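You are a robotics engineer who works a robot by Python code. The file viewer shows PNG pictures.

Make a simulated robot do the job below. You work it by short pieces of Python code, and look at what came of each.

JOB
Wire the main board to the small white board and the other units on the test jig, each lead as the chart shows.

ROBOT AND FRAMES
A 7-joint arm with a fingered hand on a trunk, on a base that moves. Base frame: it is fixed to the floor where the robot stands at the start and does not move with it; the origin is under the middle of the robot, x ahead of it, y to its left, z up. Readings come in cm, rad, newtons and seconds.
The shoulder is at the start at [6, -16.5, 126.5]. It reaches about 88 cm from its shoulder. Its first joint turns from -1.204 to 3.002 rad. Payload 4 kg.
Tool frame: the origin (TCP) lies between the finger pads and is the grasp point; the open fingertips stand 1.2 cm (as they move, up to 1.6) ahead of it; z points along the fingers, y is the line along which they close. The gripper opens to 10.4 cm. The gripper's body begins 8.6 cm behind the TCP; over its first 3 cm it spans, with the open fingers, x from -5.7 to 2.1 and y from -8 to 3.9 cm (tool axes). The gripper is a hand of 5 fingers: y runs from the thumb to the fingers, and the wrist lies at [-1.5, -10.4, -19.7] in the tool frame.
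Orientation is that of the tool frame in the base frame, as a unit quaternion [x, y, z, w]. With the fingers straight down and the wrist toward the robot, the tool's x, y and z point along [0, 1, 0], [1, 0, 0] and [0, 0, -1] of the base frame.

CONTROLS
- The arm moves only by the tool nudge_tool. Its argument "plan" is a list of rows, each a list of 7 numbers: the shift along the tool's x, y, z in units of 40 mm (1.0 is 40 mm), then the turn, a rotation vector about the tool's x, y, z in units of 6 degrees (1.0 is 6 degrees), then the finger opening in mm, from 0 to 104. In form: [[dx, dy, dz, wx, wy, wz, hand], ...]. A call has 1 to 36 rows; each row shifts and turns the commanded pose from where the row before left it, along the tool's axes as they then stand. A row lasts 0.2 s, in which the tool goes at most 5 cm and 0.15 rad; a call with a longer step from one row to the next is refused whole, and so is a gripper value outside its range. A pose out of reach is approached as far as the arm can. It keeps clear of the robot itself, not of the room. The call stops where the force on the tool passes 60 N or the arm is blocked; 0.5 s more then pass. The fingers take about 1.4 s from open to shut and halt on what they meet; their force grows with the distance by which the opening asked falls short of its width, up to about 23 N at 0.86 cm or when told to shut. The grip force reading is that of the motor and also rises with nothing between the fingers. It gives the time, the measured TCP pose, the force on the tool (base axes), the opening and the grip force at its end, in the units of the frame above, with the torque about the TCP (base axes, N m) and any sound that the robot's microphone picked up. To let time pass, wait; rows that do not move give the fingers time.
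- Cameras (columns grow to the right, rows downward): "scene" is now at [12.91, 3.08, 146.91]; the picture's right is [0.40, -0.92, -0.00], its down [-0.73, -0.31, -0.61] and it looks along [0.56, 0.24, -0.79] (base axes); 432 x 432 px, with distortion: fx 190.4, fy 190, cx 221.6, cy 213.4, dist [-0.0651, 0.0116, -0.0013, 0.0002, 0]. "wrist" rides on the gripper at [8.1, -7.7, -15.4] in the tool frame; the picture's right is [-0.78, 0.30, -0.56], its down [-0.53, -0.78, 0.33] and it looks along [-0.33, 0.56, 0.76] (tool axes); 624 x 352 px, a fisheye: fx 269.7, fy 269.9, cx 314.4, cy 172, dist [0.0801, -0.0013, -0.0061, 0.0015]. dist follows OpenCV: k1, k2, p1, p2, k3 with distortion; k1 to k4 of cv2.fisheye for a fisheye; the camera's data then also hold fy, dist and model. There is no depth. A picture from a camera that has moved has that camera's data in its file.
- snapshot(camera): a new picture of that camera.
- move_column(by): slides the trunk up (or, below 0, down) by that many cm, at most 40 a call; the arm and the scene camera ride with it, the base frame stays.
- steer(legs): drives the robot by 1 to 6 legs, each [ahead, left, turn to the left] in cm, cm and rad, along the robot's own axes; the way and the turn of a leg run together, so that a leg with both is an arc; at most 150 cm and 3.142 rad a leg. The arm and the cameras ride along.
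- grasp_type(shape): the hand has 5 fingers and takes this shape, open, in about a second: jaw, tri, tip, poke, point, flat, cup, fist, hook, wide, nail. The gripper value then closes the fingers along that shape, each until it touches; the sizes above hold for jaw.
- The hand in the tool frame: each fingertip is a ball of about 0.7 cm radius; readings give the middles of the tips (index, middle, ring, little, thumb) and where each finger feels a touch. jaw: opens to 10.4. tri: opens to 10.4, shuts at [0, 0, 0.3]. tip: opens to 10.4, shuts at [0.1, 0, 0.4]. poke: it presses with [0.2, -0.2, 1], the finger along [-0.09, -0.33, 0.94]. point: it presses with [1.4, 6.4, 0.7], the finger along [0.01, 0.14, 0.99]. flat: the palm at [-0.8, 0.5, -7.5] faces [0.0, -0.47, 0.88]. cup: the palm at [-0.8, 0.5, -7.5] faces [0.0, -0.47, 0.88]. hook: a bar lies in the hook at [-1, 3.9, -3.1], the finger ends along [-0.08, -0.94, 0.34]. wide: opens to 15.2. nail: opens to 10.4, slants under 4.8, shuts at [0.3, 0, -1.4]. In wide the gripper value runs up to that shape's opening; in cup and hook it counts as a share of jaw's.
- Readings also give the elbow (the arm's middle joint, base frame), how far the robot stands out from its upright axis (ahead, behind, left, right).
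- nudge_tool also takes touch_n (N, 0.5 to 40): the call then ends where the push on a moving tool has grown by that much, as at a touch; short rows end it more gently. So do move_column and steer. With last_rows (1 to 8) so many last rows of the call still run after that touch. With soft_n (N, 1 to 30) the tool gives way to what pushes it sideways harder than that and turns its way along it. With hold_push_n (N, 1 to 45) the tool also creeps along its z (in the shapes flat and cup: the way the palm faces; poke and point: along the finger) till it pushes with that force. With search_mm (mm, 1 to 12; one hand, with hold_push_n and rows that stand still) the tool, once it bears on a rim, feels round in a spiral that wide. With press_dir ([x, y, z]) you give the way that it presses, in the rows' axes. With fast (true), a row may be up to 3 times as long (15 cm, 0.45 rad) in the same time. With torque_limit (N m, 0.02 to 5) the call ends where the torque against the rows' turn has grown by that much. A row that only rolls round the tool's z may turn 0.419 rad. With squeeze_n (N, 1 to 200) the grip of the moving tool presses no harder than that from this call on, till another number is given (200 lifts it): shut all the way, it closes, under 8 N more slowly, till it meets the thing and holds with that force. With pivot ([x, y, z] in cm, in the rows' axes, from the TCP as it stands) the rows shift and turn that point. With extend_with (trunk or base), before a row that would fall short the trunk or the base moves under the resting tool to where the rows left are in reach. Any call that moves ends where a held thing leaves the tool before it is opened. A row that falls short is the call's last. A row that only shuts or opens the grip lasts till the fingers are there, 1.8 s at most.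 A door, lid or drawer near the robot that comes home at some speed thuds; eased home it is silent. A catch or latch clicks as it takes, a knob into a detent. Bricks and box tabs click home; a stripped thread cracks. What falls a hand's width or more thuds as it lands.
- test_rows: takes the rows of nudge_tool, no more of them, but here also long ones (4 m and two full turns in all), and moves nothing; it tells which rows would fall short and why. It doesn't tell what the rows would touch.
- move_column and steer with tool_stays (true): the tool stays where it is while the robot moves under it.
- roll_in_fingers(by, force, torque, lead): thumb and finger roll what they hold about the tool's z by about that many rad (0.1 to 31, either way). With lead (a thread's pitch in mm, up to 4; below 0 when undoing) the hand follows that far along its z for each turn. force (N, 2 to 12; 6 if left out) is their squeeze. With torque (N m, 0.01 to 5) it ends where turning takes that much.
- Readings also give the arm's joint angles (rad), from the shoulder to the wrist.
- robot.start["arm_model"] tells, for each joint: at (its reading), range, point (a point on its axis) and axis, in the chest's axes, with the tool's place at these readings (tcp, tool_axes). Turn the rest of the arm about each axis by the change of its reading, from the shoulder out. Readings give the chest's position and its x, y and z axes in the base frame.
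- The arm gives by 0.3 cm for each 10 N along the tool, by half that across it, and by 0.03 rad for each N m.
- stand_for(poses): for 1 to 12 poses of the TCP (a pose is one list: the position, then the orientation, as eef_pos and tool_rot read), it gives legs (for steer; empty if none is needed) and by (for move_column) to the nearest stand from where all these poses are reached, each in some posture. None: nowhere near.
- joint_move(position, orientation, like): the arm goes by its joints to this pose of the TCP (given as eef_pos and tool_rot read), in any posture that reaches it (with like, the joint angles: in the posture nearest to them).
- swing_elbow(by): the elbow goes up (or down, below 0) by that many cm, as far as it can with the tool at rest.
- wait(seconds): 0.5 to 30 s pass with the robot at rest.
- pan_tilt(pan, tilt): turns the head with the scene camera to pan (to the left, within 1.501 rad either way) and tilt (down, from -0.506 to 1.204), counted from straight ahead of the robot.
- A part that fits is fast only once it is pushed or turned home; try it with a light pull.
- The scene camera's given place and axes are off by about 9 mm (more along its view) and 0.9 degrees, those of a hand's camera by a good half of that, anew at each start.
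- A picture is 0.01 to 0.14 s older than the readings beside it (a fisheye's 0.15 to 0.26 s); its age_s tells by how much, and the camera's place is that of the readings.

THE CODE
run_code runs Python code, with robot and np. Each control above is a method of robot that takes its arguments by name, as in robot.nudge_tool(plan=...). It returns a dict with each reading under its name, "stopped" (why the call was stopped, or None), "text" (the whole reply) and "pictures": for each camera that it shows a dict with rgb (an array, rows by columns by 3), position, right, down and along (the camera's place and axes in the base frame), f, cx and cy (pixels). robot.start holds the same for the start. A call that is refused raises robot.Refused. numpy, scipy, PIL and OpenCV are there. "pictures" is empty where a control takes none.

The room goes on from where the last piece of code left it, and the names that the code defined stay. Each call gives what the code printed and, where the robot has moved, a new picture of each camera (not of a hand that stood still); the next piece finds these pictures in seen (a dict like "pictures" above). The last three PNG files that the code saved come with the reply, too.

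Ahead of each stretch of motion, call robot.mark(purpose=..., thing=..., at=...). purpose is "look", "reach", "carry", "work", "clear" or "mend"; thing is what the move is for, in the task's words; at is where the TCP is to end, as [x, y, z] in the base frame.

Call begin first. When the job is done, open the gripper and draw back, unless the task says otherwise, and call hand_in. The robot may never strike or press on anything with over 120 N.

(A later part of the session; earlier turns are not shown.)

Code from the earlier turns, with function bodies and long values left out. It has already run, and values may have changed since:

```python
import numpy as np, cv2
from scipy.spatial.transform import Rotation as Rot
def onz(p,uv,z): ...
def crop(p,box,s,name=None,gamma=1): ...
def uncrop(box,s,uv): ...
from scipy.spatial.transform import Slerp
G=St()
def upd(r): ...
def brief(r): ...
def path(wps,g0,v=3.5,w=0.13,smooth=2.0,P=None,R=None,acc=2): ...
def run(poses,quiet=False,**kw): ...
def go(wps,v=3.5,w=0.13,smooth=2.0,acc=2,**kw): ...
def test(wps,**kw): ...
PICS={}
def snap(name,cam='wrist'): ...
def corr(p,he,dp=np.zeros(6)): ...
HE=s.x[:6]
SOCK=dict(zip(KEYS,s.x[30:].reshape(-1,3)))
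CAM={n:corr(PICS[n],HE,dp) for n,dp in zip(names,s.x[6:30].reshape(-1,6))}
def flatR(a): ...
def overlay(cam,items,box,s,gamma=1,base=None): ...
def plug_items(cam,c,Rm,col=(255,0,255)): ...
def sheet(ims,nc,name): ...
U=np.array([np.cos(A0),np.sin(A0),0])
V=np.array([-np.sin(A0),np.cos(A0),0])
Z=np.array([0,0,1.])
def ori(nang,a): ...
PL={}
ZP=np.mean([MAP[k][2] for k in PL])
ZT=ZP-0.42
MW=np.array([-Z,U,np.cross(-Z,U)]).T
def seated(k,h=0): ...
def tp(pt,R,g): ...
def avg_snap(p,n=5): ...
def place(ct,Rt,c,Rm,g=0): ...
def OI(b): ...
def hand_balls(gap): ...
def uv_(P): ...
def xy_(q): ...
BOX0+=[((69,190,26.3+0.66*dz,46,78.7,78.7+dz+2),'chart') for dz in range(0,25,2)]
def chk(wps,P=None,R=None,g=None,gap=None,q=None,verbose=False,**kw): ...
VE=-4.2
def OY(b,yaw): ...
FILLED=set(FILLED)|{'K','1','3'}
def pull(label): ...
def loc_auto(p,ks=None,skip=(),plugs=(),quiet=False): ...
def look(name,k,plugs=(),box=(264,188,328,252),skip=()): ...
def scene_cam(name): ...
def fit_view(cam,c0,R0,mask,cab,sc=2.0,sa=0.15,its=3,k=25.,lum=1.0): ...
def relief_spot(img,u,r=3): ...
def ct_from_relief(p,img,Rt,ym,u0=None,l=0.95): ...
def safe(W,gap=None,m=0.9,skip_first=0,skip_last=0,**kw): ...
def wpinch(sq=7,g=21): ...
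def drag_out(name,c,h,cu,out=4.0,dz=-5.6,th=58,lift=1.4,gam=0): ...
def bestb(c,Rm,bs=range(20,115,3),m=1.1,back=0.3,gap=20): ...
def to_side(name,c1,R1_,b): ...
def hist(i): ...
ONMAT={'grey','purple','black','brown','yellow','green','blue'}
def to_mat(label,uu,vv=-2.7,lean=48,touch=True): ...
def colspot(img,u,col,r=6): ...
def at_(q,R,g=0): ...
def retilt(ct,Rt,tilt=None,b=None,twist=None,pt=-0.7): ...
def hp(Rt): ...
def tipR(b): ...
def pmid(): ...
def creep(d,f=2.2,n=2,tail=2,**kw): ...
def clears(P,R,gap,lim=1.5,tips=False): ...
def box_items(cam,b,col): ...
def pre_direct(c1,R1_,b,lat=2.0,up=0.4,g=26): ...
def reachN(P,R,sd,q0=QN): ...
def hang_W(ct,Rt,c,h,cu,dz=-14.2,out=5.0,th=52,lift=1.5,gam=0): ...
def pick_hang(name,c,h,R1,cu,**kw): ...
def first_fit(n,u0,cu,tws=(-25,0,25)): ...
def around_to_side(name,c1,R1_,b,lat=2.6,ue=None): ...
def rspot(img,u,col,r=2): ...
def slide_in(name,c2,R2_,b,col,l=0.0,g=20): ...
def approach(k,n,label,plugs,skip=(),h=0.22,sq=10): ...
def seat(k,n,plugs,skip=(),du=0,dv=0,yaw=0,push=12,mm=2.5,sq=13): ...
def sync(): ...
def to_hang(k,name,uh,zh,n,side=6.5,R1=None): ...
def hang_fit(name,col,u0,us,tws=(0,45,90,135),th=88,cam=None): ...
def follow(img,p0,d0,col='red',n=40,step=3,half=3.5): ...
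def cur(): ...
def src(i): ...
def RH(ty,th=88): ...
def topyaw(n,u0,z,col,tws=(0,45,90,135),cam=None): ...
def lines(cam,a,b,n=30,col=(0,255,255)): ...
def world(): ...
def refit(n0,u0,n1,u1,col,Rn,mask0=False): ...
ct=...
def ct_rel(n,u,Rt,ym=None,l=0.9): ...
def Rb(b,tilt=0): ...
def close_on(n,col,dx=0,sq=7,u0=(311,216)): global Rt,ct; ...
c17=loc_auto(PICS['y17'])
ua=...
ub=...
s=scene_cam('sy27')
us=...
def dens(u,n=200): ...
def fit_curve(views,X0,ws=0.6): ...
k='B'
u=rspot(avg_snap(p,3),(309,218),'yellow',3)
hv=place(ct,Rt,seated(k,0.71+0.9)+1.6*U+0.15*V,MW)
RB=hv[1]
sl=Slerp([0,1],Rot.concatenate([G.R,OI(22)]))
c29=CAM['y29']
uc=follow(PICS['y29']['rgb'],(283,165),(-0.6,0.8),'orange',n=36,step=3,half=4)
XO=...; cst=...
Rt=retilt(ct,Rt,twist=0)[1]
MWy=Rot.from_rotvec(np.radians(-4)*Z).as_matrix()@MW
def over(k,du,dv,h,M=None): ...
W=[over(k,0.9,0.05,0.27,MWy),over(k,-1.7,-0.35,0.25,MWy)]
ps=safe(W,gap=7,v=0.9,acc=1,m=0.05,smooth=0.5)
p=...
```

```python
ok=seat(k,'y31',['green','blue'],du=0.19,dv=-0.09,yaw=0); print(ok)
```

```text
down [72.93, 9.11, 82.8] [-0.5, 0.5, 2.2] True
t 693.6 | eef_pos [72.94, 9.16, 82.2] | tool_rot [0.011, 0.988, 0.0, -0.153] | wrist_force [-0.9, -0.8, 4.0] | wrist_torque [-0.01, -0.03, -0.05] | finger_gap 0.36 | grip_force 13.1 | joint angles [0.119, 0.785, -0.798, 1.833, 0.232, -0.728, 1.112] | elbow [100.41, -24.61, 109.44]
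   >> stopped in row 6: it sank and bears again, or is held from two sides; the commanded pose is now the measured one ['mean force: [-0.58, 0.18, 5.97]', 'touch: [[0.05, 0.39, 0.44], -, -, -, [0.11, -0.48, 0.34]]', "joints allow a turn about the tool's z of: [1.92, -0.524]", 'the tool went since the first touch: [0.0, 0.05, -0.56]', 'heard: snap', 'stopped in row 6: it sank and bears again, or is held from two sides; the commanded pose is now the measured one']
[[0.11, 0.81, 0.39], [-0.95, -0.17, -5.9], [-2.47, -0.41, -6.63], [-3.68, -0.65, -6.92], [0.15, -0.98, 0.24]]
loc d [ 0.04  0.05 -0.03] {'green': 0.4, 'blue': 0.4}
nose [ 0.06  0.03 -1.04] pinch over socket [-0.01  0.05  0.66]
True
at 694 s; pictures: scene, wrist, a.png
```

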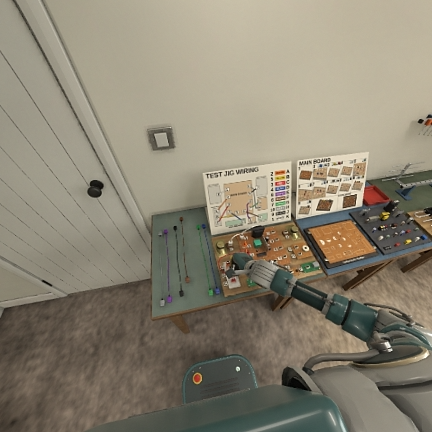

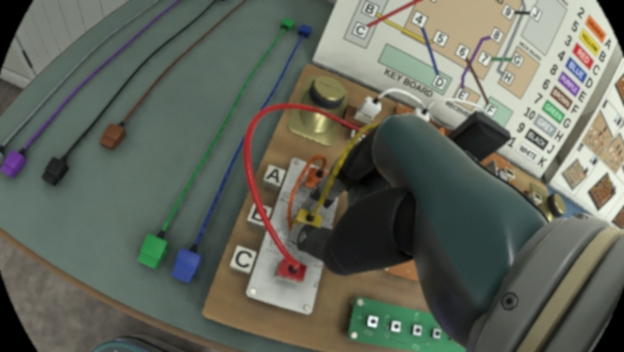

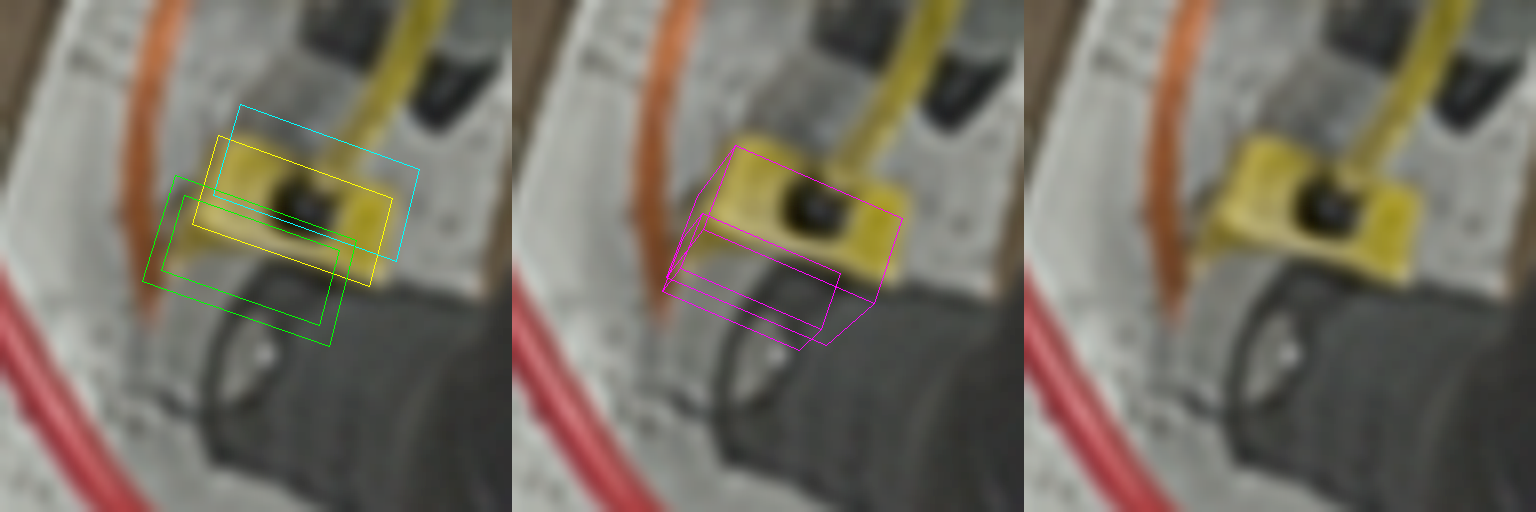

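```python
FILLED.add(k); sync(); r=pull('yellow lead, plug in socket B'); p=snap('tmp'); p=look('y32',k,plugs=['green','blue'],box=(272,192,336,256))
print(PL['blue'],PL['green'],uv_(PL['blue'][0]))
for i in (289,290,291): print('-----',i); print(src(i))
```

```text
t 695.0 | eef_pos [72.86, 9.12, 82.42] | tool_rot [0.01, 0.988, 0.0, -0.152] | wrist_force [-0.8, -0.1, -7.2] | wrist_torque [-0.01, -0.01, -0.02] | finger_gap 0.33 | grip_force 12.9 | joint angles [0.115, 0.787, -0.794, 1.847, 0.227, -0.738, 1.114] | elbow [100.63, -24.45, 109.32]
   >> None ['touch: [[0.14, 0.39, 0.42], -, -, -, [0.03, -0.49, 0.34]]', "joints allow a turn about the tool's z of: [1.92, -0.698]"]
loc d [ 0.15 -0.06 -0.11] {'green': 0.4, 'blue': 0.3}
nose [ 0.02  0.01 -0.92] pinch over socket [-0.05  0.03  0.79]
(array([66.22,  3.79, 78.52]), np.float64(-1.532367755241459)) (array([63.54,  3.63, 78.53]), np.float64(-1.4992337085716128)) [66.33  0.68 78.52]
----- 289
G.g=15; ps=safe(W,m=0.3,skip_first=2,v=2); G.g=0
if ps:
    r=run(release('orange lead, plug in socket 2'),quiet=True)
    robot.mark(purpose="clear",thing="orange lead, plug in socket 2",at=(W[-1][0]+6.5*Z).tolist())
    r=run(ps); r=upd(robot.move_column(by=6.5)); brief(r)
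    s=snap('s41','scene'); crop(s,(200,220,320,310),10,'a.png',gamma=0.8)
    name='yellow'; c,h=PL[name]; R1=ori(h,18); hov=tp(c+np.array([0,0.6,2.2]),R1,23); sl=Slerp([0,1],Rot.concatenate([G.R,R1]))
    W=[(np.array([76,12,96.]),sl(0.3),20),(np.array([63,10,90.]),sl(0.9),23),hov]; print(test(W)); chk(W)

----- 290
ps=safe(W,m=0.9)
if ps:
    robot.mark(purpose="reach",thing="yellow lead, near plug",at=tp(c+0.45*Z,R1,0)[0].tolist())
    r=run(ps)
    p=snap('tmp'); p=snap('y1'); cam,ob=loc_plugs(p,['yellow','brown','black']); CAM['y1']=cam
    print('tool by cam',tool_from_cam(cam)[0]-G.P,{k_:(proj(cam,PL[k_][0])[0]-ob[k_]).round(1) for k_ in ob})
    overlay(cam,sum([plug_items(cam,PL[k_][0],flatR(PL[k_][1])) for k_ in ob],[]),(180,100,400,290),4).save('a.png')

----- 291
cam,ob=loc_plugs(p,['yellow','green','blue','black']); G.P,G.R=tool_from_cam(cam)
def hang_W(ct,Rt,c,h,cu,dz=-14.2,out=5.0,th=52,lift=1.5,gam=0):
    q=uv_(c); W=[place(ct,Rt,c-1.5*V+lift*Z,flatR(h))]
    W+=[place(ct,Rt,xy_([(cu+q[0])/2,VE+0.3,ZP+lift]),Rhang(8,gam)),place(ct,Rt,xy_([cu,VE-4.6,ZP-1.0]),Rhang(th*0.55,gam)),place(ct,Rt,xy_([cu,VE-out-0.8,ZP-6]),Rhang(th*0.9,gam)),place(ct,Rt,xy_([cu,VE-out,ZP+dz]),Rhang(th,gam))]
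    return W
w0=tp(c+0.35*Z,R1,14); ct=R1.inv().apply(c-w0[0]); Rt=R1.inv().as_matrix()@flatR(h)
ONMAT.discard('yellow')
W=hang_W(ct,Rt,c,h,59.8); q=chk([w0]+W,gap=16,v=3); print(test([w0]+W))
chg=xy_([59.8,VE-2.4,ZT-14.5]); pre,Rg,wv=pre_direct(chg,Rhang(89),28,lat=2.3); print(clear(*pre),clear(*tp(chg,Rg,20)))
at 695 s; pictures: scene, wrist, a.png
```

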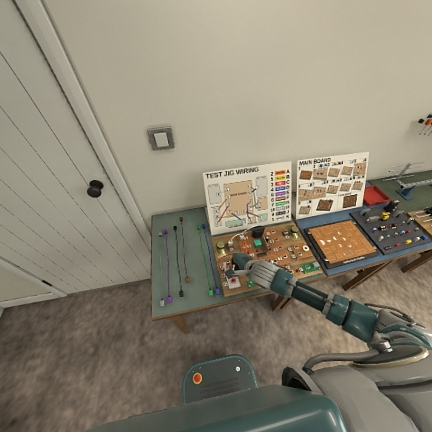

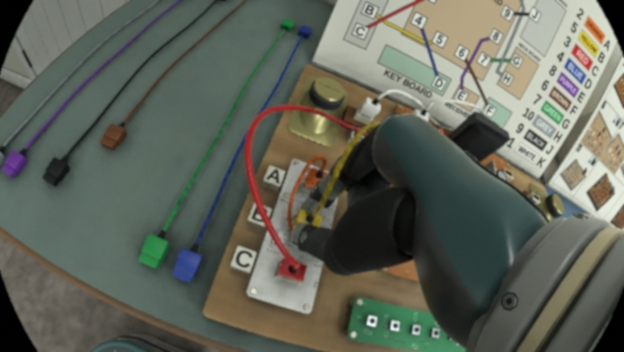

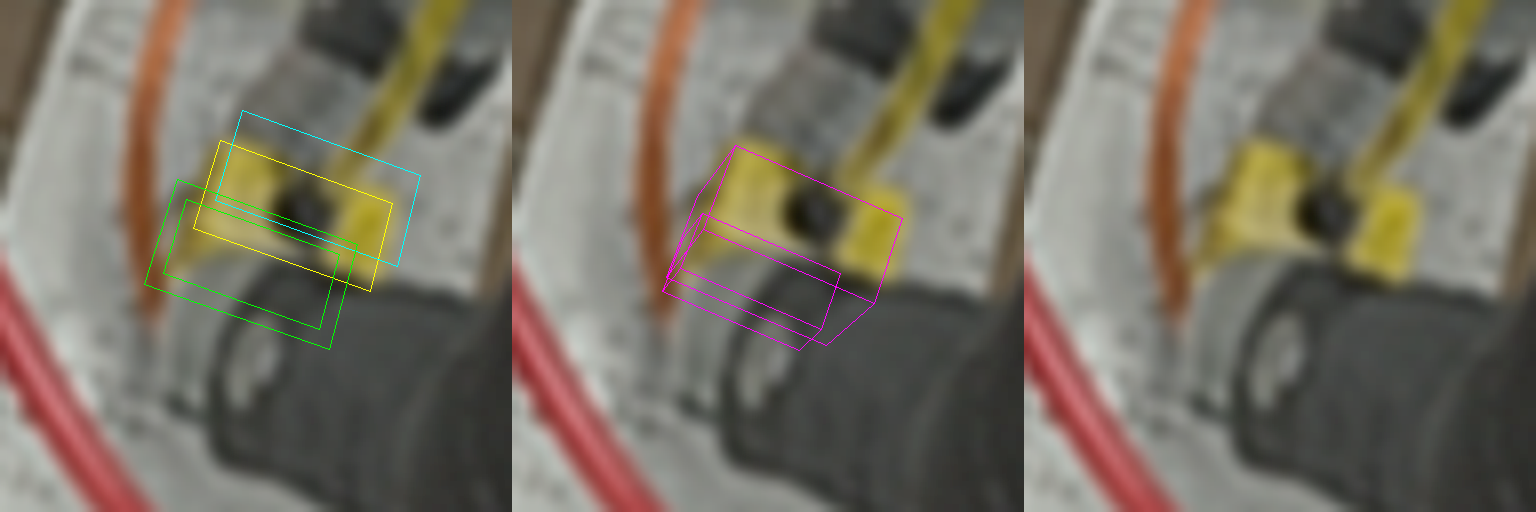

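```python
sync(); name='blue'; c,h=PL[name]; R1=ori(h,18); print(uv_(R1.apply([1.,0,0])),uv_(R1.apply([0,1.,0])),uv_(R1.apply([0,0,1.])))
W=[(G.P+2.5*Z+0.3*U,G.R,12),(G.P+6.5*Z+1.2*U-1.5*V,G.R,12)]
G.g=12; ps=safe(W,m=0.3,skip_first=2,v=2); G.g=0
if ps:
    robot.mark(purpose="clear",thing="yellow lead, plug in socket B",at=(W[-1][0]+6.5*Z).tolist())
    r=run([(G.P,G.R,12)],quiet=True)
    r=run(ps,touch_n=5); r=upd(robot.move_column(by=6.5)); brief(r); sync()
    p=snap('tmp'); p=snap('b0'); s=snap('sb0','scene'); sheet([crop(p,(200,120,440,352),4,gamma=0.8),crop(s,(200,220,300,310),10,gamma=0.8)],2,'a.png')
```

```text
[-0.01 -0.95  0.31] [-1.    0.01  0.  ] [-0.   -0.31 -0.95]
rows 6 clear [-0.29, 0.12, 1.7, 3.17, 4.29, 4.67] every row is in reach OK
t 700.3 | eef_pos [74.11, 7.84, 89.19] | tool_rot [0.009, 0.988, 0.001, -0.153] | wrist_force [-0.3, -0.5, -0.2] | wrist_torque [-0.04, -0.01, -0.01] | finger_gap 1.28 | grip_force 0.1 | joint angles [0.106, 0.92, -0.731, 2.068, 0.316, -0.86, 1.14] | elbow [103.93, -25.03, 112.67]
   >> None ["joints allow a turn about the tool's z of: [1.396, -0.698]"]
   err [-0.02  0.16  0.27] [0.13 0.11 0.1 ]
t 701.6 | eef_pos [74.21, 7.83, 95.53] | tool_rot [0.01, 0.988, 0.0, -0.153] | wrist_force [0.3, 0.1, -0.2] | wrist_torque [-0.01, 0.0, 0.0] | finger_gap 1.28 | grip_force 0.0 | joint angles [0.117, 0.925, -0.744, 2.066, 0.316, -0.859, 1.148] | elbow [103.83, -24.97, 119.36]
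at 702 s; pictures: scene, wrist, a.png
```

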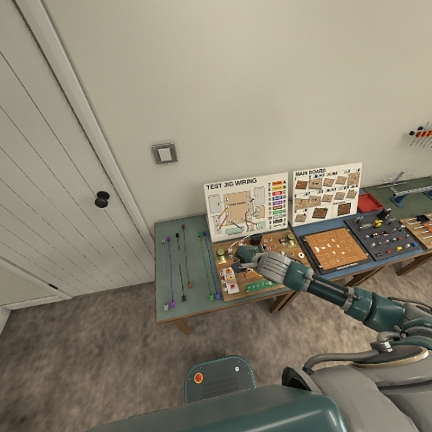

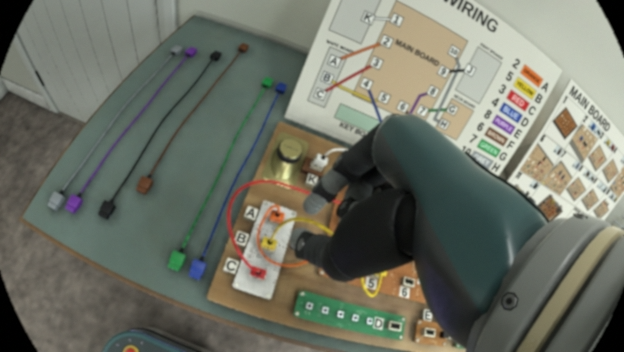

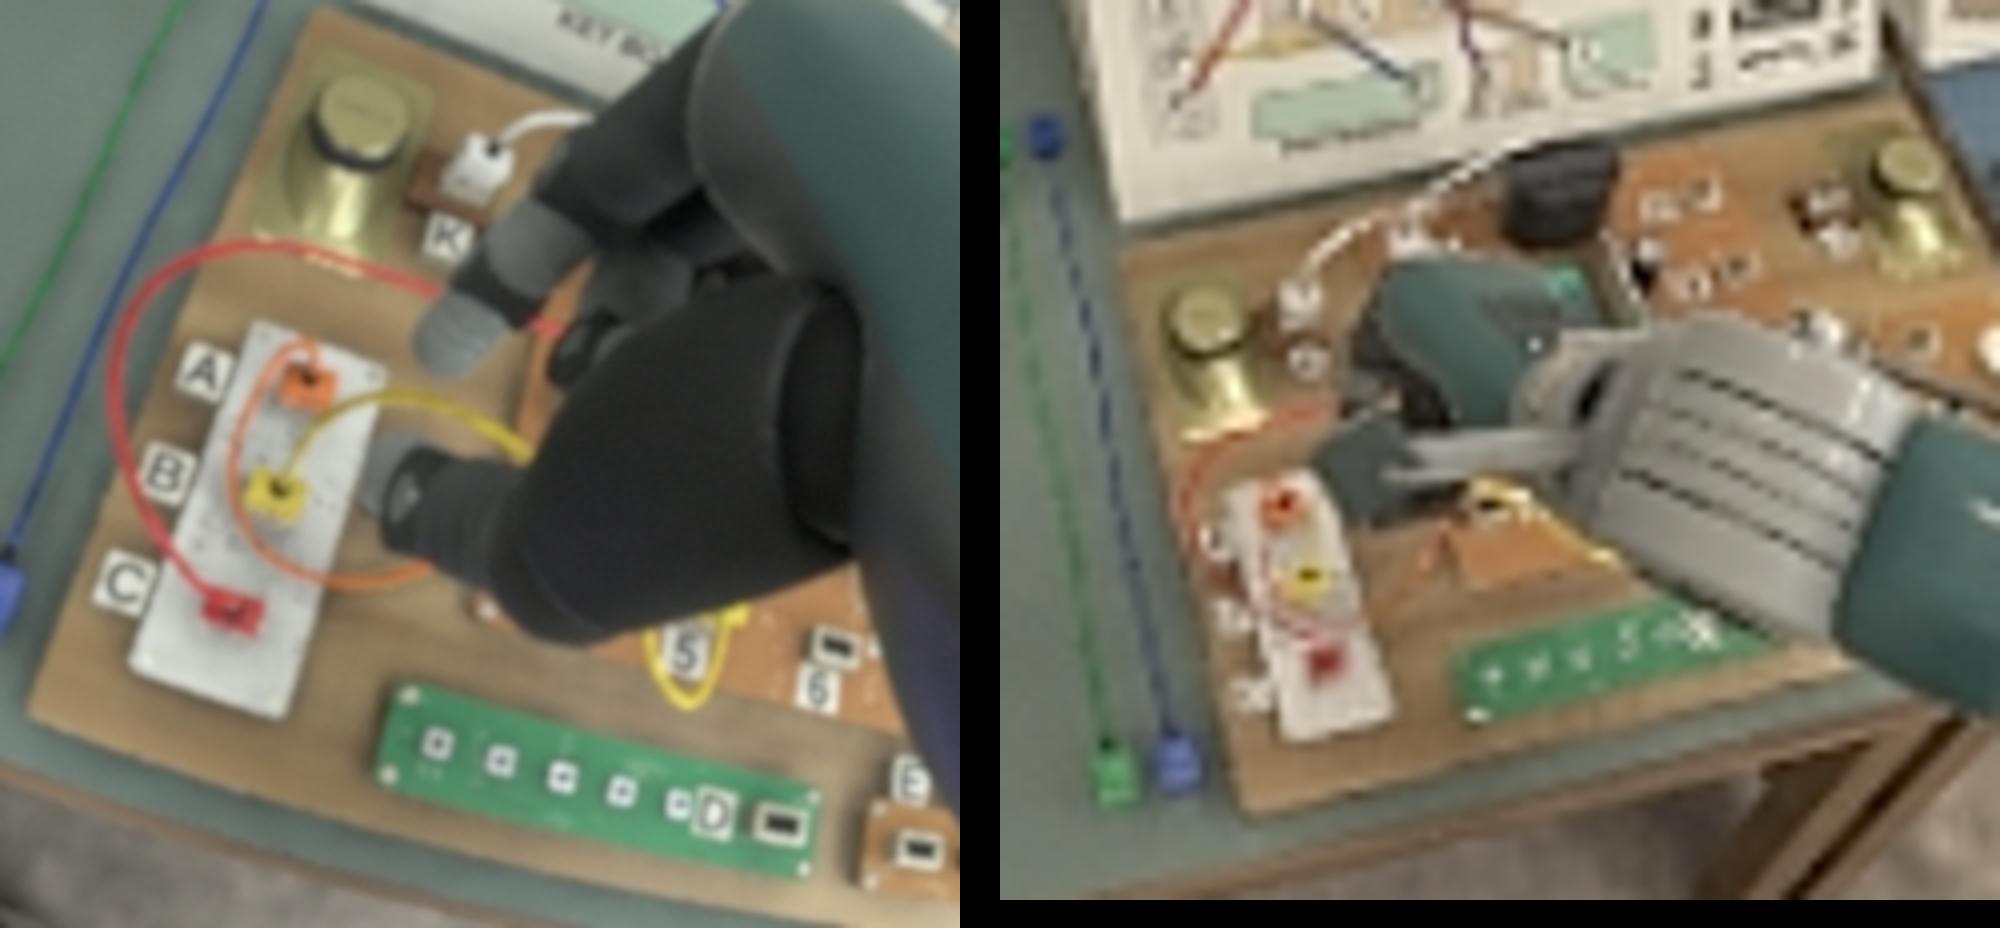

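```python
ONMAT.discard('blue'); Rf=flatR(h); print(uv_(Rf[:,0]))
cp=c-1.45*Rf[:,0]; cp[2]=ZT+0.72
for ln in (18,8,0,-10):
    R_=ori(h,ln); print(ln,clears(*tp(cp,R_,8),lim=2.0,tips=True), clears(*tp(c+0.3*Z,R_,16),lim=0.6,tips=True))
for ln in (-18,-8,0):
    R_=OY(-ln,-90); print('yaw-90',ln,uv_(R_.apply([0,0,1.])),clears(*tp(cp,R_,8),lim=2.0,tips=True))
p=PICS['y30']; cam=CAM['y30']
sheet([overlay(cam,plug_items(cam,c,Rf)+plug_items(cam,PL['green'][0],flatR(PL['green'][1]))+lines(cam,(68.2,-2.2,79.2),(68.2,8,79.2),12)+lines(cam,(68.2,-2.2,78.1),(68.2,8,78.1),12,(255,255,0)),(130,200,260,330),7,0.8)],1,'a.png')
```

```text
[-0.01 -1.    0.  ]
18 {'slab': (-0.16, [0.0, -1.2, 0.4]), 'plate': (-0.45, [0.0, -1.7, -0.4]), 'whiteb': (1.07, [0.0, -2.4, -1.6]), 'SB': (1.42, [0.2, -3.3, -4.8]), 'SC': (1.25, [0.2, -3.3, -4.8]), 'Pgreen': (-0.07, [0.1, 1.4, 0.1])} {'slab': (-0.16, [0.0, -1.6, 0.4]), 'plate': (-0.81, [0.0, -1.8, -0.0]), 'Pgreen': (-0.61, [0.1, 1.8, 0.1])}
8 {'slab': (-0.15, [0.0, -1.2, 0.4]), 'plate': (-0.43, [0.0, -1.4, -0.0]), 'whiteb': (1.09, [0.0, -2.4, -1.6]), 'SB': (1.96, [0.2, -3.3, -4.8]), 'SC': (1.16, [0.2, -3.3, -4.8]), 'Pgreen': (-0.11, [0.1, 1.4, 0.1])} {'slab': (-0.16, [0.0, -1.6, 0.4]), 'plate': (-0.81, [0.0, -1.8, -0.0]), 'Pgreen': (-0.61, [0.1, 1.8, 0.1])}
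0 {'slab': (-0.15, [0.0, -1.2, 0.4]), 'plate': (-0.43, [0.0, -1.4, -0.0]), 'whiteb': (1.09, [0.0, -2.4, -1.6]), 'SC': (1.18, [0.2, -3.3, -4.8]), 'Pgreen': (-0.15, [0.1, 1.4, 0.1])} {'slab': (-0.16, [0.0, -1.6, 0.4]), 'plate': (-0.8, [0.0, -1.8, -0.0]), 'Pgreen': (-0.61, [0.1, 1.8, 0.1])}
-10 {'slab': (-0.15, [0.0, -1.2, 0.4]), 'plate': (-0.43, [0.0, -1.4, -0.0]), 'whiteb': (1.09, [0.0, -2.4, -1.6]), 'SC': (1.17, [0.2, -3.3, -4.8]), 'Pgreen': (-0.19, [0.1, 1.6, -0.2])} {'slab': (-0.15, [0.0, -1.6, 0.4]), 'plate': (-0.8, [0.0, -1.8, -0.0]), 'Pgreen': (-0.63, [0.1, 1.8, 0.1])}
yaw-90 -18 [-0.    0.31 -0.95] {'slab': (-0.16, [0.0, -1.2, 0.4]), 'plate': (-0.4, [0.1, 1.6, -0.2]), 'whiteb': (1.14, [-0.9, 3.2, -3.2]), 'SC': (1.79, [0.6, 3.0, -3.4]), 'Pgreen': (-0.29, [0.0, -1.4, -0.0])}
yaw-90 -8 [-0.    0.14 -0.99] {'slab': (-0.15, [0.0, -1.2, 0.4]), 'plate': (-0.4, [0.1, 1.6, -0.2]), 'whiteb': (1.35, [0.3, 2.3, -1.6]), 'SC': (1.79, [0.6, 3.0, -3.4]), 'Pgreen': (-0.24, [0.0, -1.4, -0.0])}
yaw-90 0 [ 0.  0. -1.] {'slab': (-0.15, [0.0, -1.2, 0.4]), 'plate': (-0.4, [0.1, 1.6, -0.2]), 'whiteb': (1.34, [0.4, 2.4, -2.1]), 'SC': (1.76, [-0.9, 3.2, -3.2]), 'Pgreen': (-0.2, [0.0, -1.4, -0.0])}
at 702 s; pictures: a.png
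```

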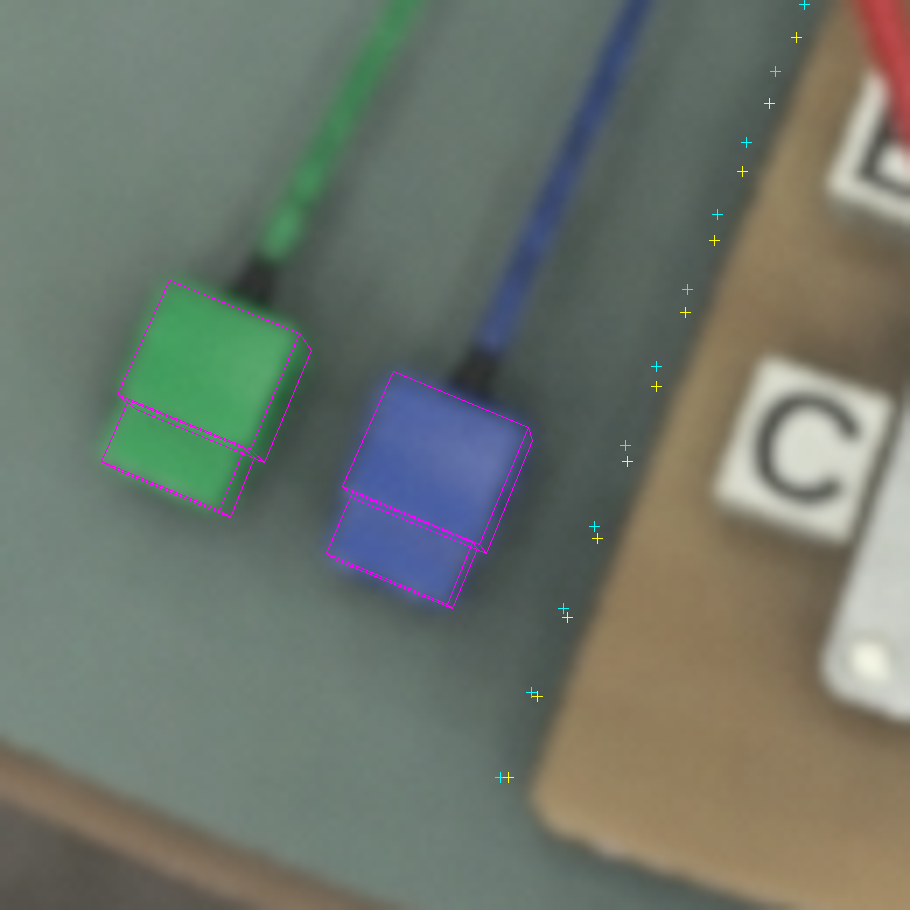

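```python
cb=loc_auto(PICS['b0'],plugs=['green','blue']); CAM['b0']=cb
sheet([crop(PICS['y30'],(200,170,290,330),6,gamma=0.8),crop(PICS['y12'],(40,110,130,270),6,gamma=0.8),crop(PICS['y17'],(0,250,90,352),6,gamma=0.8)],3,'a.png')
uC=uncrop((130,200,260,330),7,[(768,356),(895,400),(845,542),(714,498)])
for z in (79.3,79.8,80.3): print(z,uv_(onz(CAM['y30'],uC,z)).round(2).tolist())
uP=uncrop((130,200,260,330),7,[(532,800),(640,475),(745,210),(835,10)])
for z in (78.6,79.2): print(z,uv_(onz(CAM['y30'],uP,z)).round(2).tolist())
print(hand_balls(8)[hand_balls(8)[:,2]>-3.5].round(2))
```

```text
loc d [ 0.07  0.   -0.04] {'green': 0.3, 'blue': 0.3}
79.3 [[69.3, 2.96, 79.3], [70.78, 2.98, 79.3], [70.76, 1.32, 79.3], [69.29, 1.29, 79.3]]
79.8 [[69.31, 2.85, 79.8], [70.75, 2.87, 79.8], [70.74, 1.25, 79.8], [69.3, 1.22, 79.8]]
80.3 [[69.32, 2.74, 80.3], [70.73, 2.76, 80.3], [70.71, 1.18, 80.3], [69.31, 1.15, 80.3]]
78.6 [[68.55, -2.32, 78.6], [68.43, 1.34, 78.6], [68.44, 4.63, 78.6], [68.54, 7.39, 78.6]]
79.2 [[68.59, -2.31, 79.2], [68.46, 1.26, 79.2], [68.48, 4.45, 79.2], [68.57, 7.14, 79.2]]
[[ 0.05  1.2   0.4   0.75]
 [ 0.09  1.38  0.08  0.75]
 [ 0.13  1.56 -0.24  0.75]
 [ 0.17  1.74 -0.56  0.75]
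 [ 0.21  1.92 -0.88  0.75]
 [ 0.25  2.1  -1.2   0.75]
 [ 0.25  2.1  -1.2   0.85]
 [ 0.32  2.27 -1.64  0.85]
 [ 0.39  2.44 -2.08  0.85]
 [ 0.46  2.62 -2.52  0.85]
 [ 0.53  2.79 -2.96  0.85]
 [ 0.6   2.96 -3.4   0.85]
 [ 0.6   2.96 -3.4   1.1 ]
 [ 0.   -1.2   0.35  0.92]
 [ 0.   -1.44 -0.04  0.92]
 [ 0.   -1.68 -0.43  0.92]
 [ 0.   -1.92 -0.82  0.92]
 [ 0.   -2.16 -1.21  0.92]
 [ 0.   -2.4  -1.6   0.92]
 [ 0.   -2.4  -1.6   1.1 ]
 [ 0.04 -2.58 -2.18  1.1 ]
 [ 0.08 -2.76 -2.76  1.1 ]
 [ 0.12 -2.94 -3.34  1.1 ]
 [-0.9   3.2  -3.2   0.9 ]
 [-0.9   3.2  -3.2   0.8 ]
 [-0.87  2.77 -3.15  0.8 ]
 [-0.83  2.33 -3.1   0.8 ]
 [-0.8   1.9  -3.05  0.8 ]
 [-0.77  1.47 -3.    0.8 ]
 [-0.73  1.03 -2.95  0.8 ]
 [-0.7   0.6  -2.9   0.8 ]
 [-0.7   0.6  -2.9   0.72]
 [-0.66  0.39 -3.25  0.72]]
at 702 s; pictures: a.png
```

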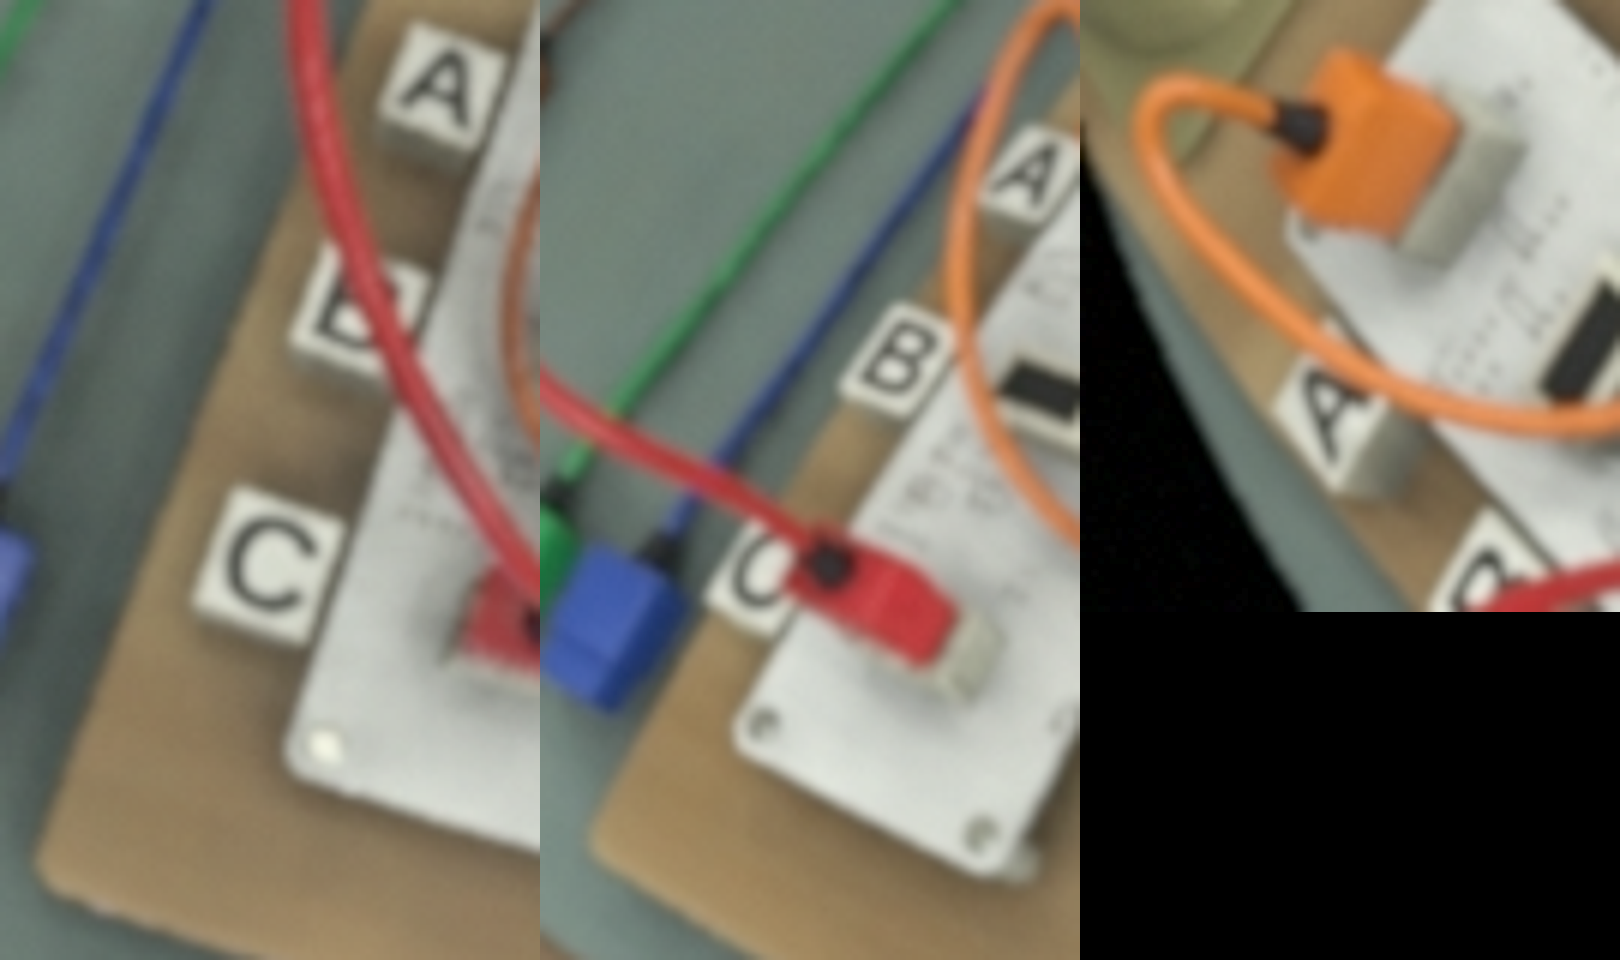

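```python
for i_,b_ in enumerate(BOX0):
    if b_[1]=='plate': BOX0[i_]=((68.5,111,-2.3,25.5,78,79.2),'plate')
BOX0+=[((69.3,70.75,1.2+3.52*j,2.8+3.52*j,79,80.2),'lab'+'CBA'[j]) for j in range(3)]
print([b_ for b_ in BOX0 if b_[1]=='plate'])
sync()
for nm,R_ in (('+90,18',ori(h,18)),('+90,0',ori(h,0)),('-90,0',OY(0,-90)),('-90,12',OY(12,-90)),('-90,25',OY(25,-90))):
    w=tp(cp,R_,7); print(nm,clears(*w,lim=0.5,tips=True)); 
R1=OY(12,-90); sl=Slerp([0,1],Rot.concatenate([G.R,R1]))
hov=tp(cp+1.8*Z,R1,9); Wa=[(xy_([69,-1,94]),sl(0.45),12),tp(cp+6*Z-0.8*U-1*V,sl(0.95),10),hov]
Rh=OY(38,-90)
Wh=[tp(cp-1.5*V+1.4*Z,R1,0),tp(xy_([66,VE+0.5,ZP+1.6]),OY(15,-90),0),tp(xy_([66,VE-4.4,ZP-0.5]),OY(25,-90),0),tp(xy_([66,VE-5.6,ZP-5.5]),OY(34,-90),0),tp(xy_([66,VE-4.2,ZP-12.7]),Rh,0)]
print(test(Wa)); chk(Wa); print(test(Wa+[tp(cp,R1,0)]+Wh)); chk(Wa+[tp(cp,R1,0)]+Wh)
```

```text
[((68.5, 111, -2.3, 25.5, 78, 79.2), 'plate')]
+90,18 {'slab': (-0.16, [0.0, -1.2, 0.4]), 'plate': (-0.2, [0.0, -1.6, -0.4]), 'labC': (-0.25, [0.0, -2.3, -1.6]), 'Pgreen': (-0.04, [0.1, 1.3, 0.1])}
+90,0 {'slab': (-0.15, [0.0, -1.2, 0.4]), 'plate': (-0.17, [0.0, -1.6, -0.4]), 'labC': (-0.18, [0.0, -2.3, -1.6]), 'Pgreen': (-0.11, [0.1, 1.3, 0.1])}
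-90,0 {'slab': (-0.15, [0.0, -1.2, 0.4]), 'plate': (-0.11, [0.1, 1.5, -0.2]), 'labC': (0.02, [0.2, 2.0, -1.2]), 'Pgreen': (-0.17, [0.0, -1.4, -0.0])}
-90,12 {'slab': (-0.16, [0.0, -1.2, 0.4]), 'plate': (-0.11, [0.1, 1.5, -0.2]), 'labC': (0.02, [0.2, 2.0, -1.2]), 'Pgreen': (-0.23, [0.0, -1.4, -0.0])}
-90,25 {'slab': (-0.16, [0.0, -1.2, 0.4]), 'plate': (-0.12, [0.1, 1.5, -0.2]), 'labC': (0.01, [0.2, 2.0, -1.2]), 'Pgreen': (-0.28, [0.0, -1.4, -0.0])}
every row is in reach
fingertips at the last pose, as now bent (base frame): [[67.5, 5.3, 80.7], [66.0, 3.3, 85.5], [65.7, 1.5, 86.0], [65.6, 0.3, 86.4], [64.8, 5.1, 80.8]]
rows 15 clear [9, 9, 9, 9, 9, 9, 9, 8.33, 7.18, 6.18, 5.41, 4.86, 3.16, 1.41, 0.89] min (0.89, 'labC', [0.1, 1.4, 0.1]) arm (16.4, 'Pblack') ik 0.0 margin 0.29 q [ 0.05 -0.05 -0.64  1.35 -0.64 -1.66  2.27]
would fall short: row 9 (row 9: joint 7 at its end (1 is at the shoulder); short by 4.6 cm and 0.052 rad; another posture of the arm reaches the last pose; with extend_with the robot looks for a place from which the rows are in reach)
fingertips at the last pose, as now bent (base frame): [[67.7, -5.2, 66.0], [66.3, -9.1, 69.4], [66.0, -11.0, 69.0], [65.9, -12.3, 68.9], [65.0, -5.5, 66.0]]
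rows 22 clear [9, 9, 9, 9, 9, 9, 9, 7.95, 6.79, 5.83, 5.17, 4.15, 1.92, 0.55, 0.19, 0.62, 2.05, 3.85, 4.78, 5.91, 6.69, 7.0] min (0.19, 'Pgreen', [0.0, -1.2, 0.4]) arm (12.0, 'slab') ik 3.8 margin 0.05 q [-0.27 -0.28 -0.18  0.94 -1.57 -0.9   2.95]
at 702 s; pictures: scene, wrist
```

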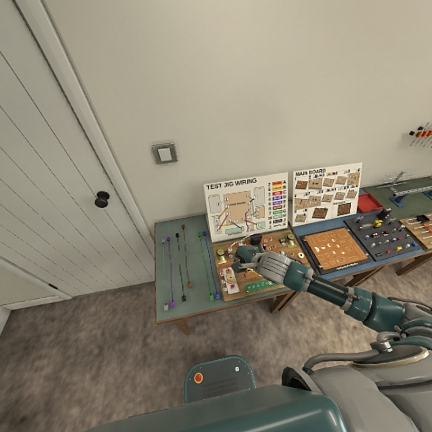

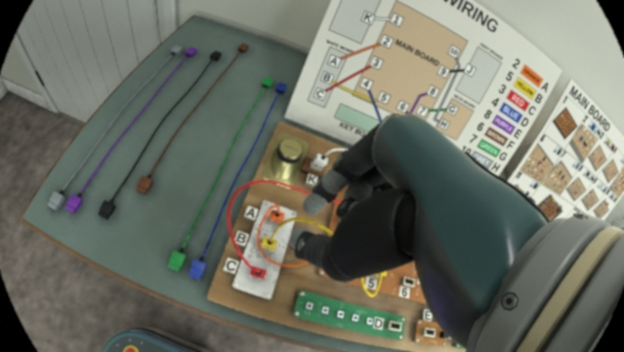

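```python
for be,ye in ((20,-90),(15,-80),(20,-75),(25,-70),(20,-60),(30,-60)):
    Wh=[tp(cp-1.5*V+1.4*Z,R1,0),tp(xy_([66,VE+0.5,ZP+1.6]),OY(12,-90),0),tp(xy_([66,VE-4.4,ZP-0.5]),OY((12+be)/2,(-90+ye)/2),0),tp(xy_([66,VE-5.6,ZP-5.5]),OY(be,ye),0),tp(xy_([66,VE-4.2,ZP-12.7]),OY(be,ye),0)]
    print(be,ye,test(Wa+[tp(cp,R1,0)]+Wh).split('\n')[0][:150]); chk(Wa+[tp(cp,R1,0)]+Wh)
```

```text
20 -90 every row is in reach
rows 22 clear [9, 9, 9, 9, 9, 9, 9, 7.96, 6.8, 5.84, 5.17, 4.19, 1.95, 0.56, 0.18, 0.63, 2.02, 3.83, 4.68, 4.78, 4.66, 3.8] min (0.18, 'Pgreen', [0.0, -1.2, 0.4]) arm (8.6, 'slab') ik 0.0 margin 0.15 q [-0.04 -0.09 -0.76  0.82 -0.82 -1.25  2.86]
15 -80 every row is in reach
rows 22 clear [9, 9, 9, 9, 9, 9, 9, 7.96, 6.81, 5.84, 5.17, 4.2, 1.96, 0.57, 0.17, 0.64, 2.03, 3.77, 3.99, 3.82, 3.6, 3.51] min (0.17, 'Pgreen', [0.0, -1.2, 0.4]) arm (9.0, 'slab') ik 0.0 margin 0.29 q [-0.06 -0.03 -0.8   0.91 -0.77 -1.22  2.65]
20 -75 every row is in reach
rows 22 clear [9, 9, 9, 9, 9, 9, 9, 7.96, 6.8, 5.84, 5.17, 4.19, 1.95, 0.57, 0.17, 0.64, 1.99, 3.71, 4.04, 3.99, 3.98, 4.01] min (0.17, 'Pgreen', [0.0, -1.2, 0.4]) arm (10.8, 'slab') ik 0.0 margin 0.28 q [-0.08  0.02 -0.85  0.93 -0.85 -1.16  2.73]
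25 -70 every row is in reach
rows 22 clear [9, 9, 9, 9, 9, 9, 9, 7.87, 6.72, 5.77, 5.13, 3.96, 1.75, 0.48, 0.37, 0.63, 2.19, 3.72, 4.09, 4.09, 4.29, 4.37] min (0.37, 'Pgreen', [0.0, -1.2, 0.4]) arm (12.5, 'slab') ik 0.0 margin 0.18 q [-0.1   0.07 -0.91  0.94 -0.94 -1.09  2.82]
20 -60 every row is in reach
rows 23 clear [9, 9, 9, 9, 9, 9, 9, 7.88, 6.73, 5.78, 5.13, 3.99, 1.77, 0.49, 0.33, 0.7, 1.61, 2.99, 3.42, 3.33, 3.17, 3.13, 3.19] min (0.33, 'Pgreen', [0.0, -1.2, 0.4]) arm (12.4, 'slab') ik 0.0 margin 0.29 q [-0.1   0.13 -0.94  1.02 -0.87 -1.03  2.61]
30 -60 every row is in reach
rows 24 clear [9, 9, 9, 9, 9, 9, 9, 8.07, 6.91, 5.94, 5.24, 4.48, 2.3, 0.76, 0.2, 0.86, 1.01, 2.29, 3.37, 3.85, 3.87, 3.9, 4.25, 4.36] min (0.2, 'Pgreen', [0.0, -1.2, 0.4]) arm (14.4, 'slab') ik 0.0 margin 0.09 q [-0.11  0.16 -0.99  0.96 -1.06 -0.97  2.91]
at 702 s; pictures: scene, wrist
```

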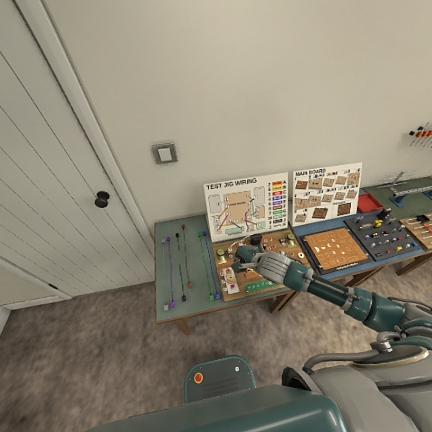

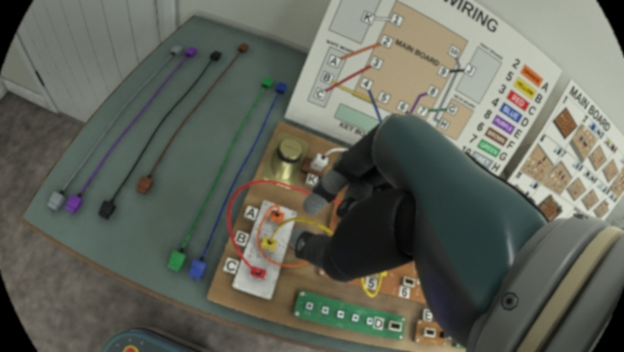

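```python
R1=OY(-10,-90); sl=Slerp([0,1],Rot.concatenate([G.R,R1]))
hov=tp(cp+1.7*Z-0.15*U,R1,9); Wa=[(xy_([68.5,-1.5,94]),sl(0.45),12),tp(cp+6*Z-1.2*U-1*V,sl(0.95),10),hov]
Wh=[tp(cp-1.5*V+1.4*Z,OY(-8,-90),0),tp(xy_([66,VE+0.5,ZP+1.6]),OY(-2,-90),0),tp(xy_([66,VE-4.4,ZP-0.5]),OY(10,-88),0),tp(xy_([66,VE-5.6,ZP-5.5]),OY(18,-85),0),tp(xy_([66,VE-4.5,ZP-12.7]),OY(20,-85),0)]
print(clears(*tp(cp,R1,7),lim=0.5,tips=True)); t=test(Wa+[tp(cp,R1,0)]+Wh); print(t.split('\n')[0]); chk(Wa+[tp(cp,R1,0)]+Wh)
ps=safe(Wa,m=0.6)
if ps and t.startswith('every'):
    robot.mark(purpose="reach",thing="blue lead, just behind its near plug",at=tp(cp,R1,0)[0].tolist())
    r=run(ps,touch_n=6); p=snap('tmp'); p=snap('b1'); cam=corr(p,HE)
    overlay(cam,sum([plug_items(cam,PL[k_][0],flatR(PL[k_][1])) for k_ in ('green','blue')],[]),(200,130,400,330),5).save('a.png')
```

```text
{'slab': (-0.15, [0.0, -1.2, 0.4]), 'plate': (-0.13, [0.1, 1.5, -0.2]), 'labC': (0.0, [0.2, 2.0, -1.2]), 'Pgreen': (-0.12, [0.0, -1.4, -0.0])}
every row is in reach
rows 23 clear [9, 9, 9, 9, 9, 9, 9, 8.57, 7.46, 6.5, 5.77, 5.3, 3.66, 1.54, 0.36, 0.53, 0.63, 2.3, 3.95, 4.45, 4.61, 4.75, 4.18] min (0.36, 'Pgreen', [0.0, -1.2, 0.4]) arm (9.7, 'slab') ik 0.0 margin 0.05 q [-0.05 -0.03 -0.85  0.87 -0.78 -1.25  2.83]
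rows 15 clear [9, 9, 9, 9, 9, 9, 9, 8.44, 7.33, 6.39, 5.69, 5.19, 3.29, 1.5, 0.8] every row is in reach OK
t 710.9 | eef_pos [66.14, 5.06, 80.99] | tool_rot [0.687, 0.721, -0.06, 0.065] | wrist_force [-0.2, -1.3, 1.1] | wrist_torque [0.0, -0.01, -0.01] | finger_gap 0.64 | grip_force 0.0 | joint angles [0.295, -0.031, -0.726, 1.141, -0.264, -1.899, 2.121] | elbow [74.97, -17.68, 108.78]
   >> None ["joints allow a turn about the tool's z of: [1.222, -2.618]"]
   err [ 0.06 -0.23  0.07] [-0.14 -0.17  0.09]
at 711 s; pictures: scene, wrist, a.png
```

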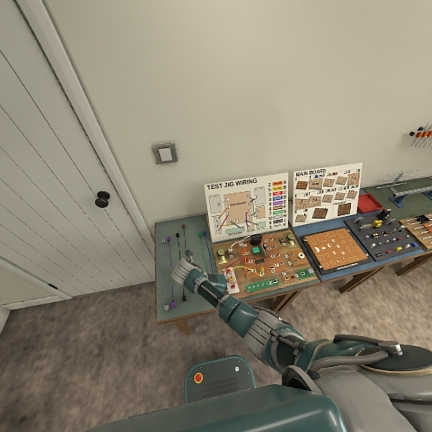

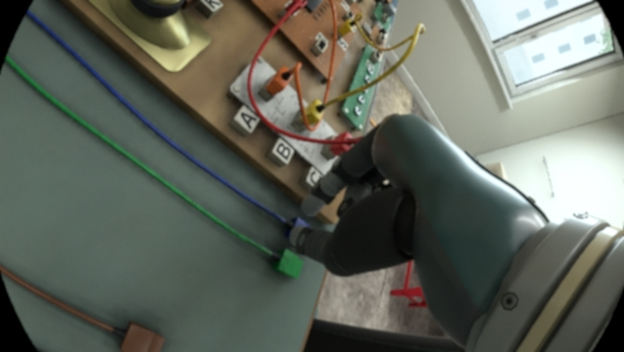

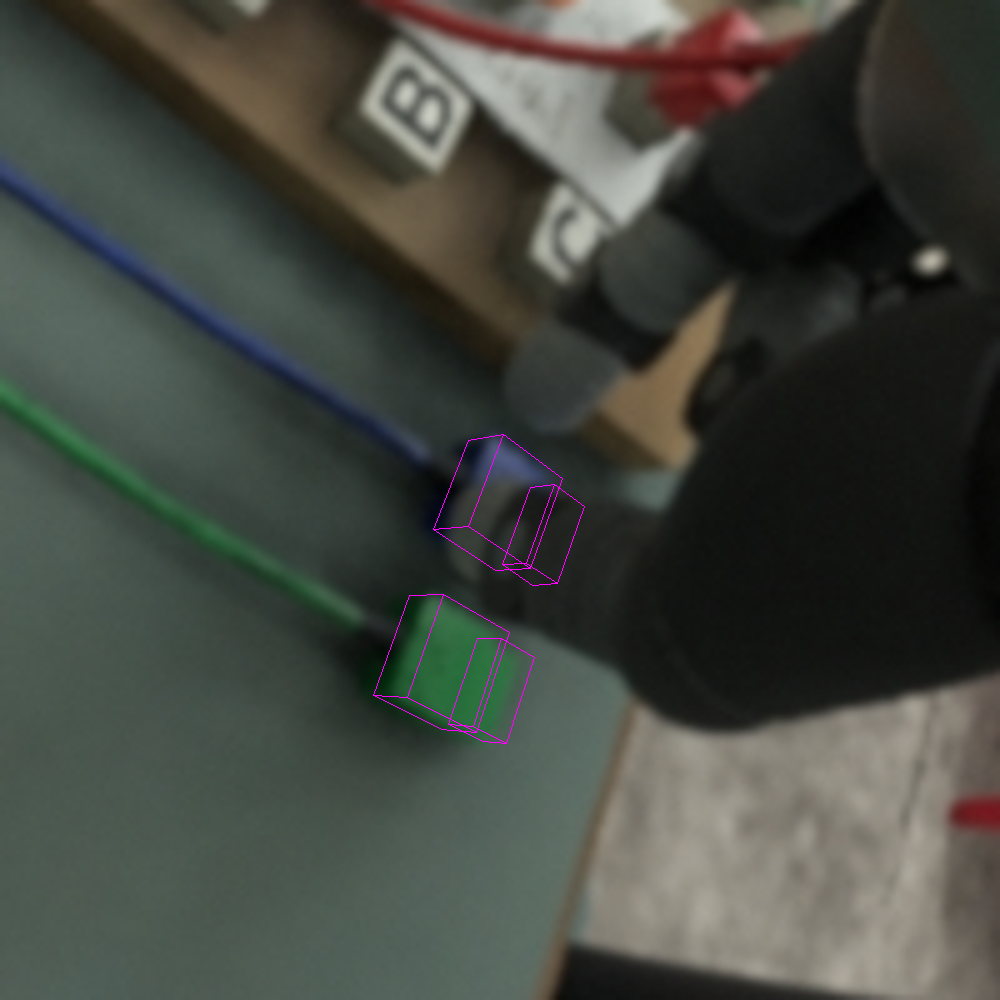

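```python
sync(); tps=np.array(G.r['fingertips']); pm=(tps[0]+tps[4])/2; print(tps[[0,4]],uv_(G.P+G.R.apply(pm)-cp))
cp2=cp+0.05*V-0.05*U
r=go([(cp2+0.9*Z-R1.apply(pm),R1,9),(cp2+0.4*Z-R1.apply(pm),R1,9)],v=0.8,smooth=1,quiet=True,touch_n=3); print(uv_(np.array(r['eef_pos'])+R1.apply(pm)-cp),r['stopped'])
r=wpinch(sq=6,g=9); print(r['fingertips'],uv_(np.array(r['eef_pos'])+R1.apply(pm)-cp))
p=snap('tmp'); p=snap('b2'); crop(p,(250,170,370,290),7,'a.png',gamma=0.6)
```

```text
[[ 0.08  1.09  0.38]
 [ 0.09 -1.35  0.36]] [-0.16 -0.16  1.79]
[-0.19  0.17  0.52] None
touch [66.13, 5.3, 79.31] [-1.0, 0.0, 0.0] [[0.18, 2.1, 0.11], None, None, None, None]
pinch 0.03 6.8 [None, None, None, None, None]
[[0.18, 0.44, 0.41], [-0.89, -0.35, -4.63], [-2.47, -0.74, -5.51], [-3.59, -0.84, -6.11], [0.12, -0.57, 0.37]] [-0.14  0.24  0.1 ]
at 715 s; pictures: scene, wrist, a.png
```

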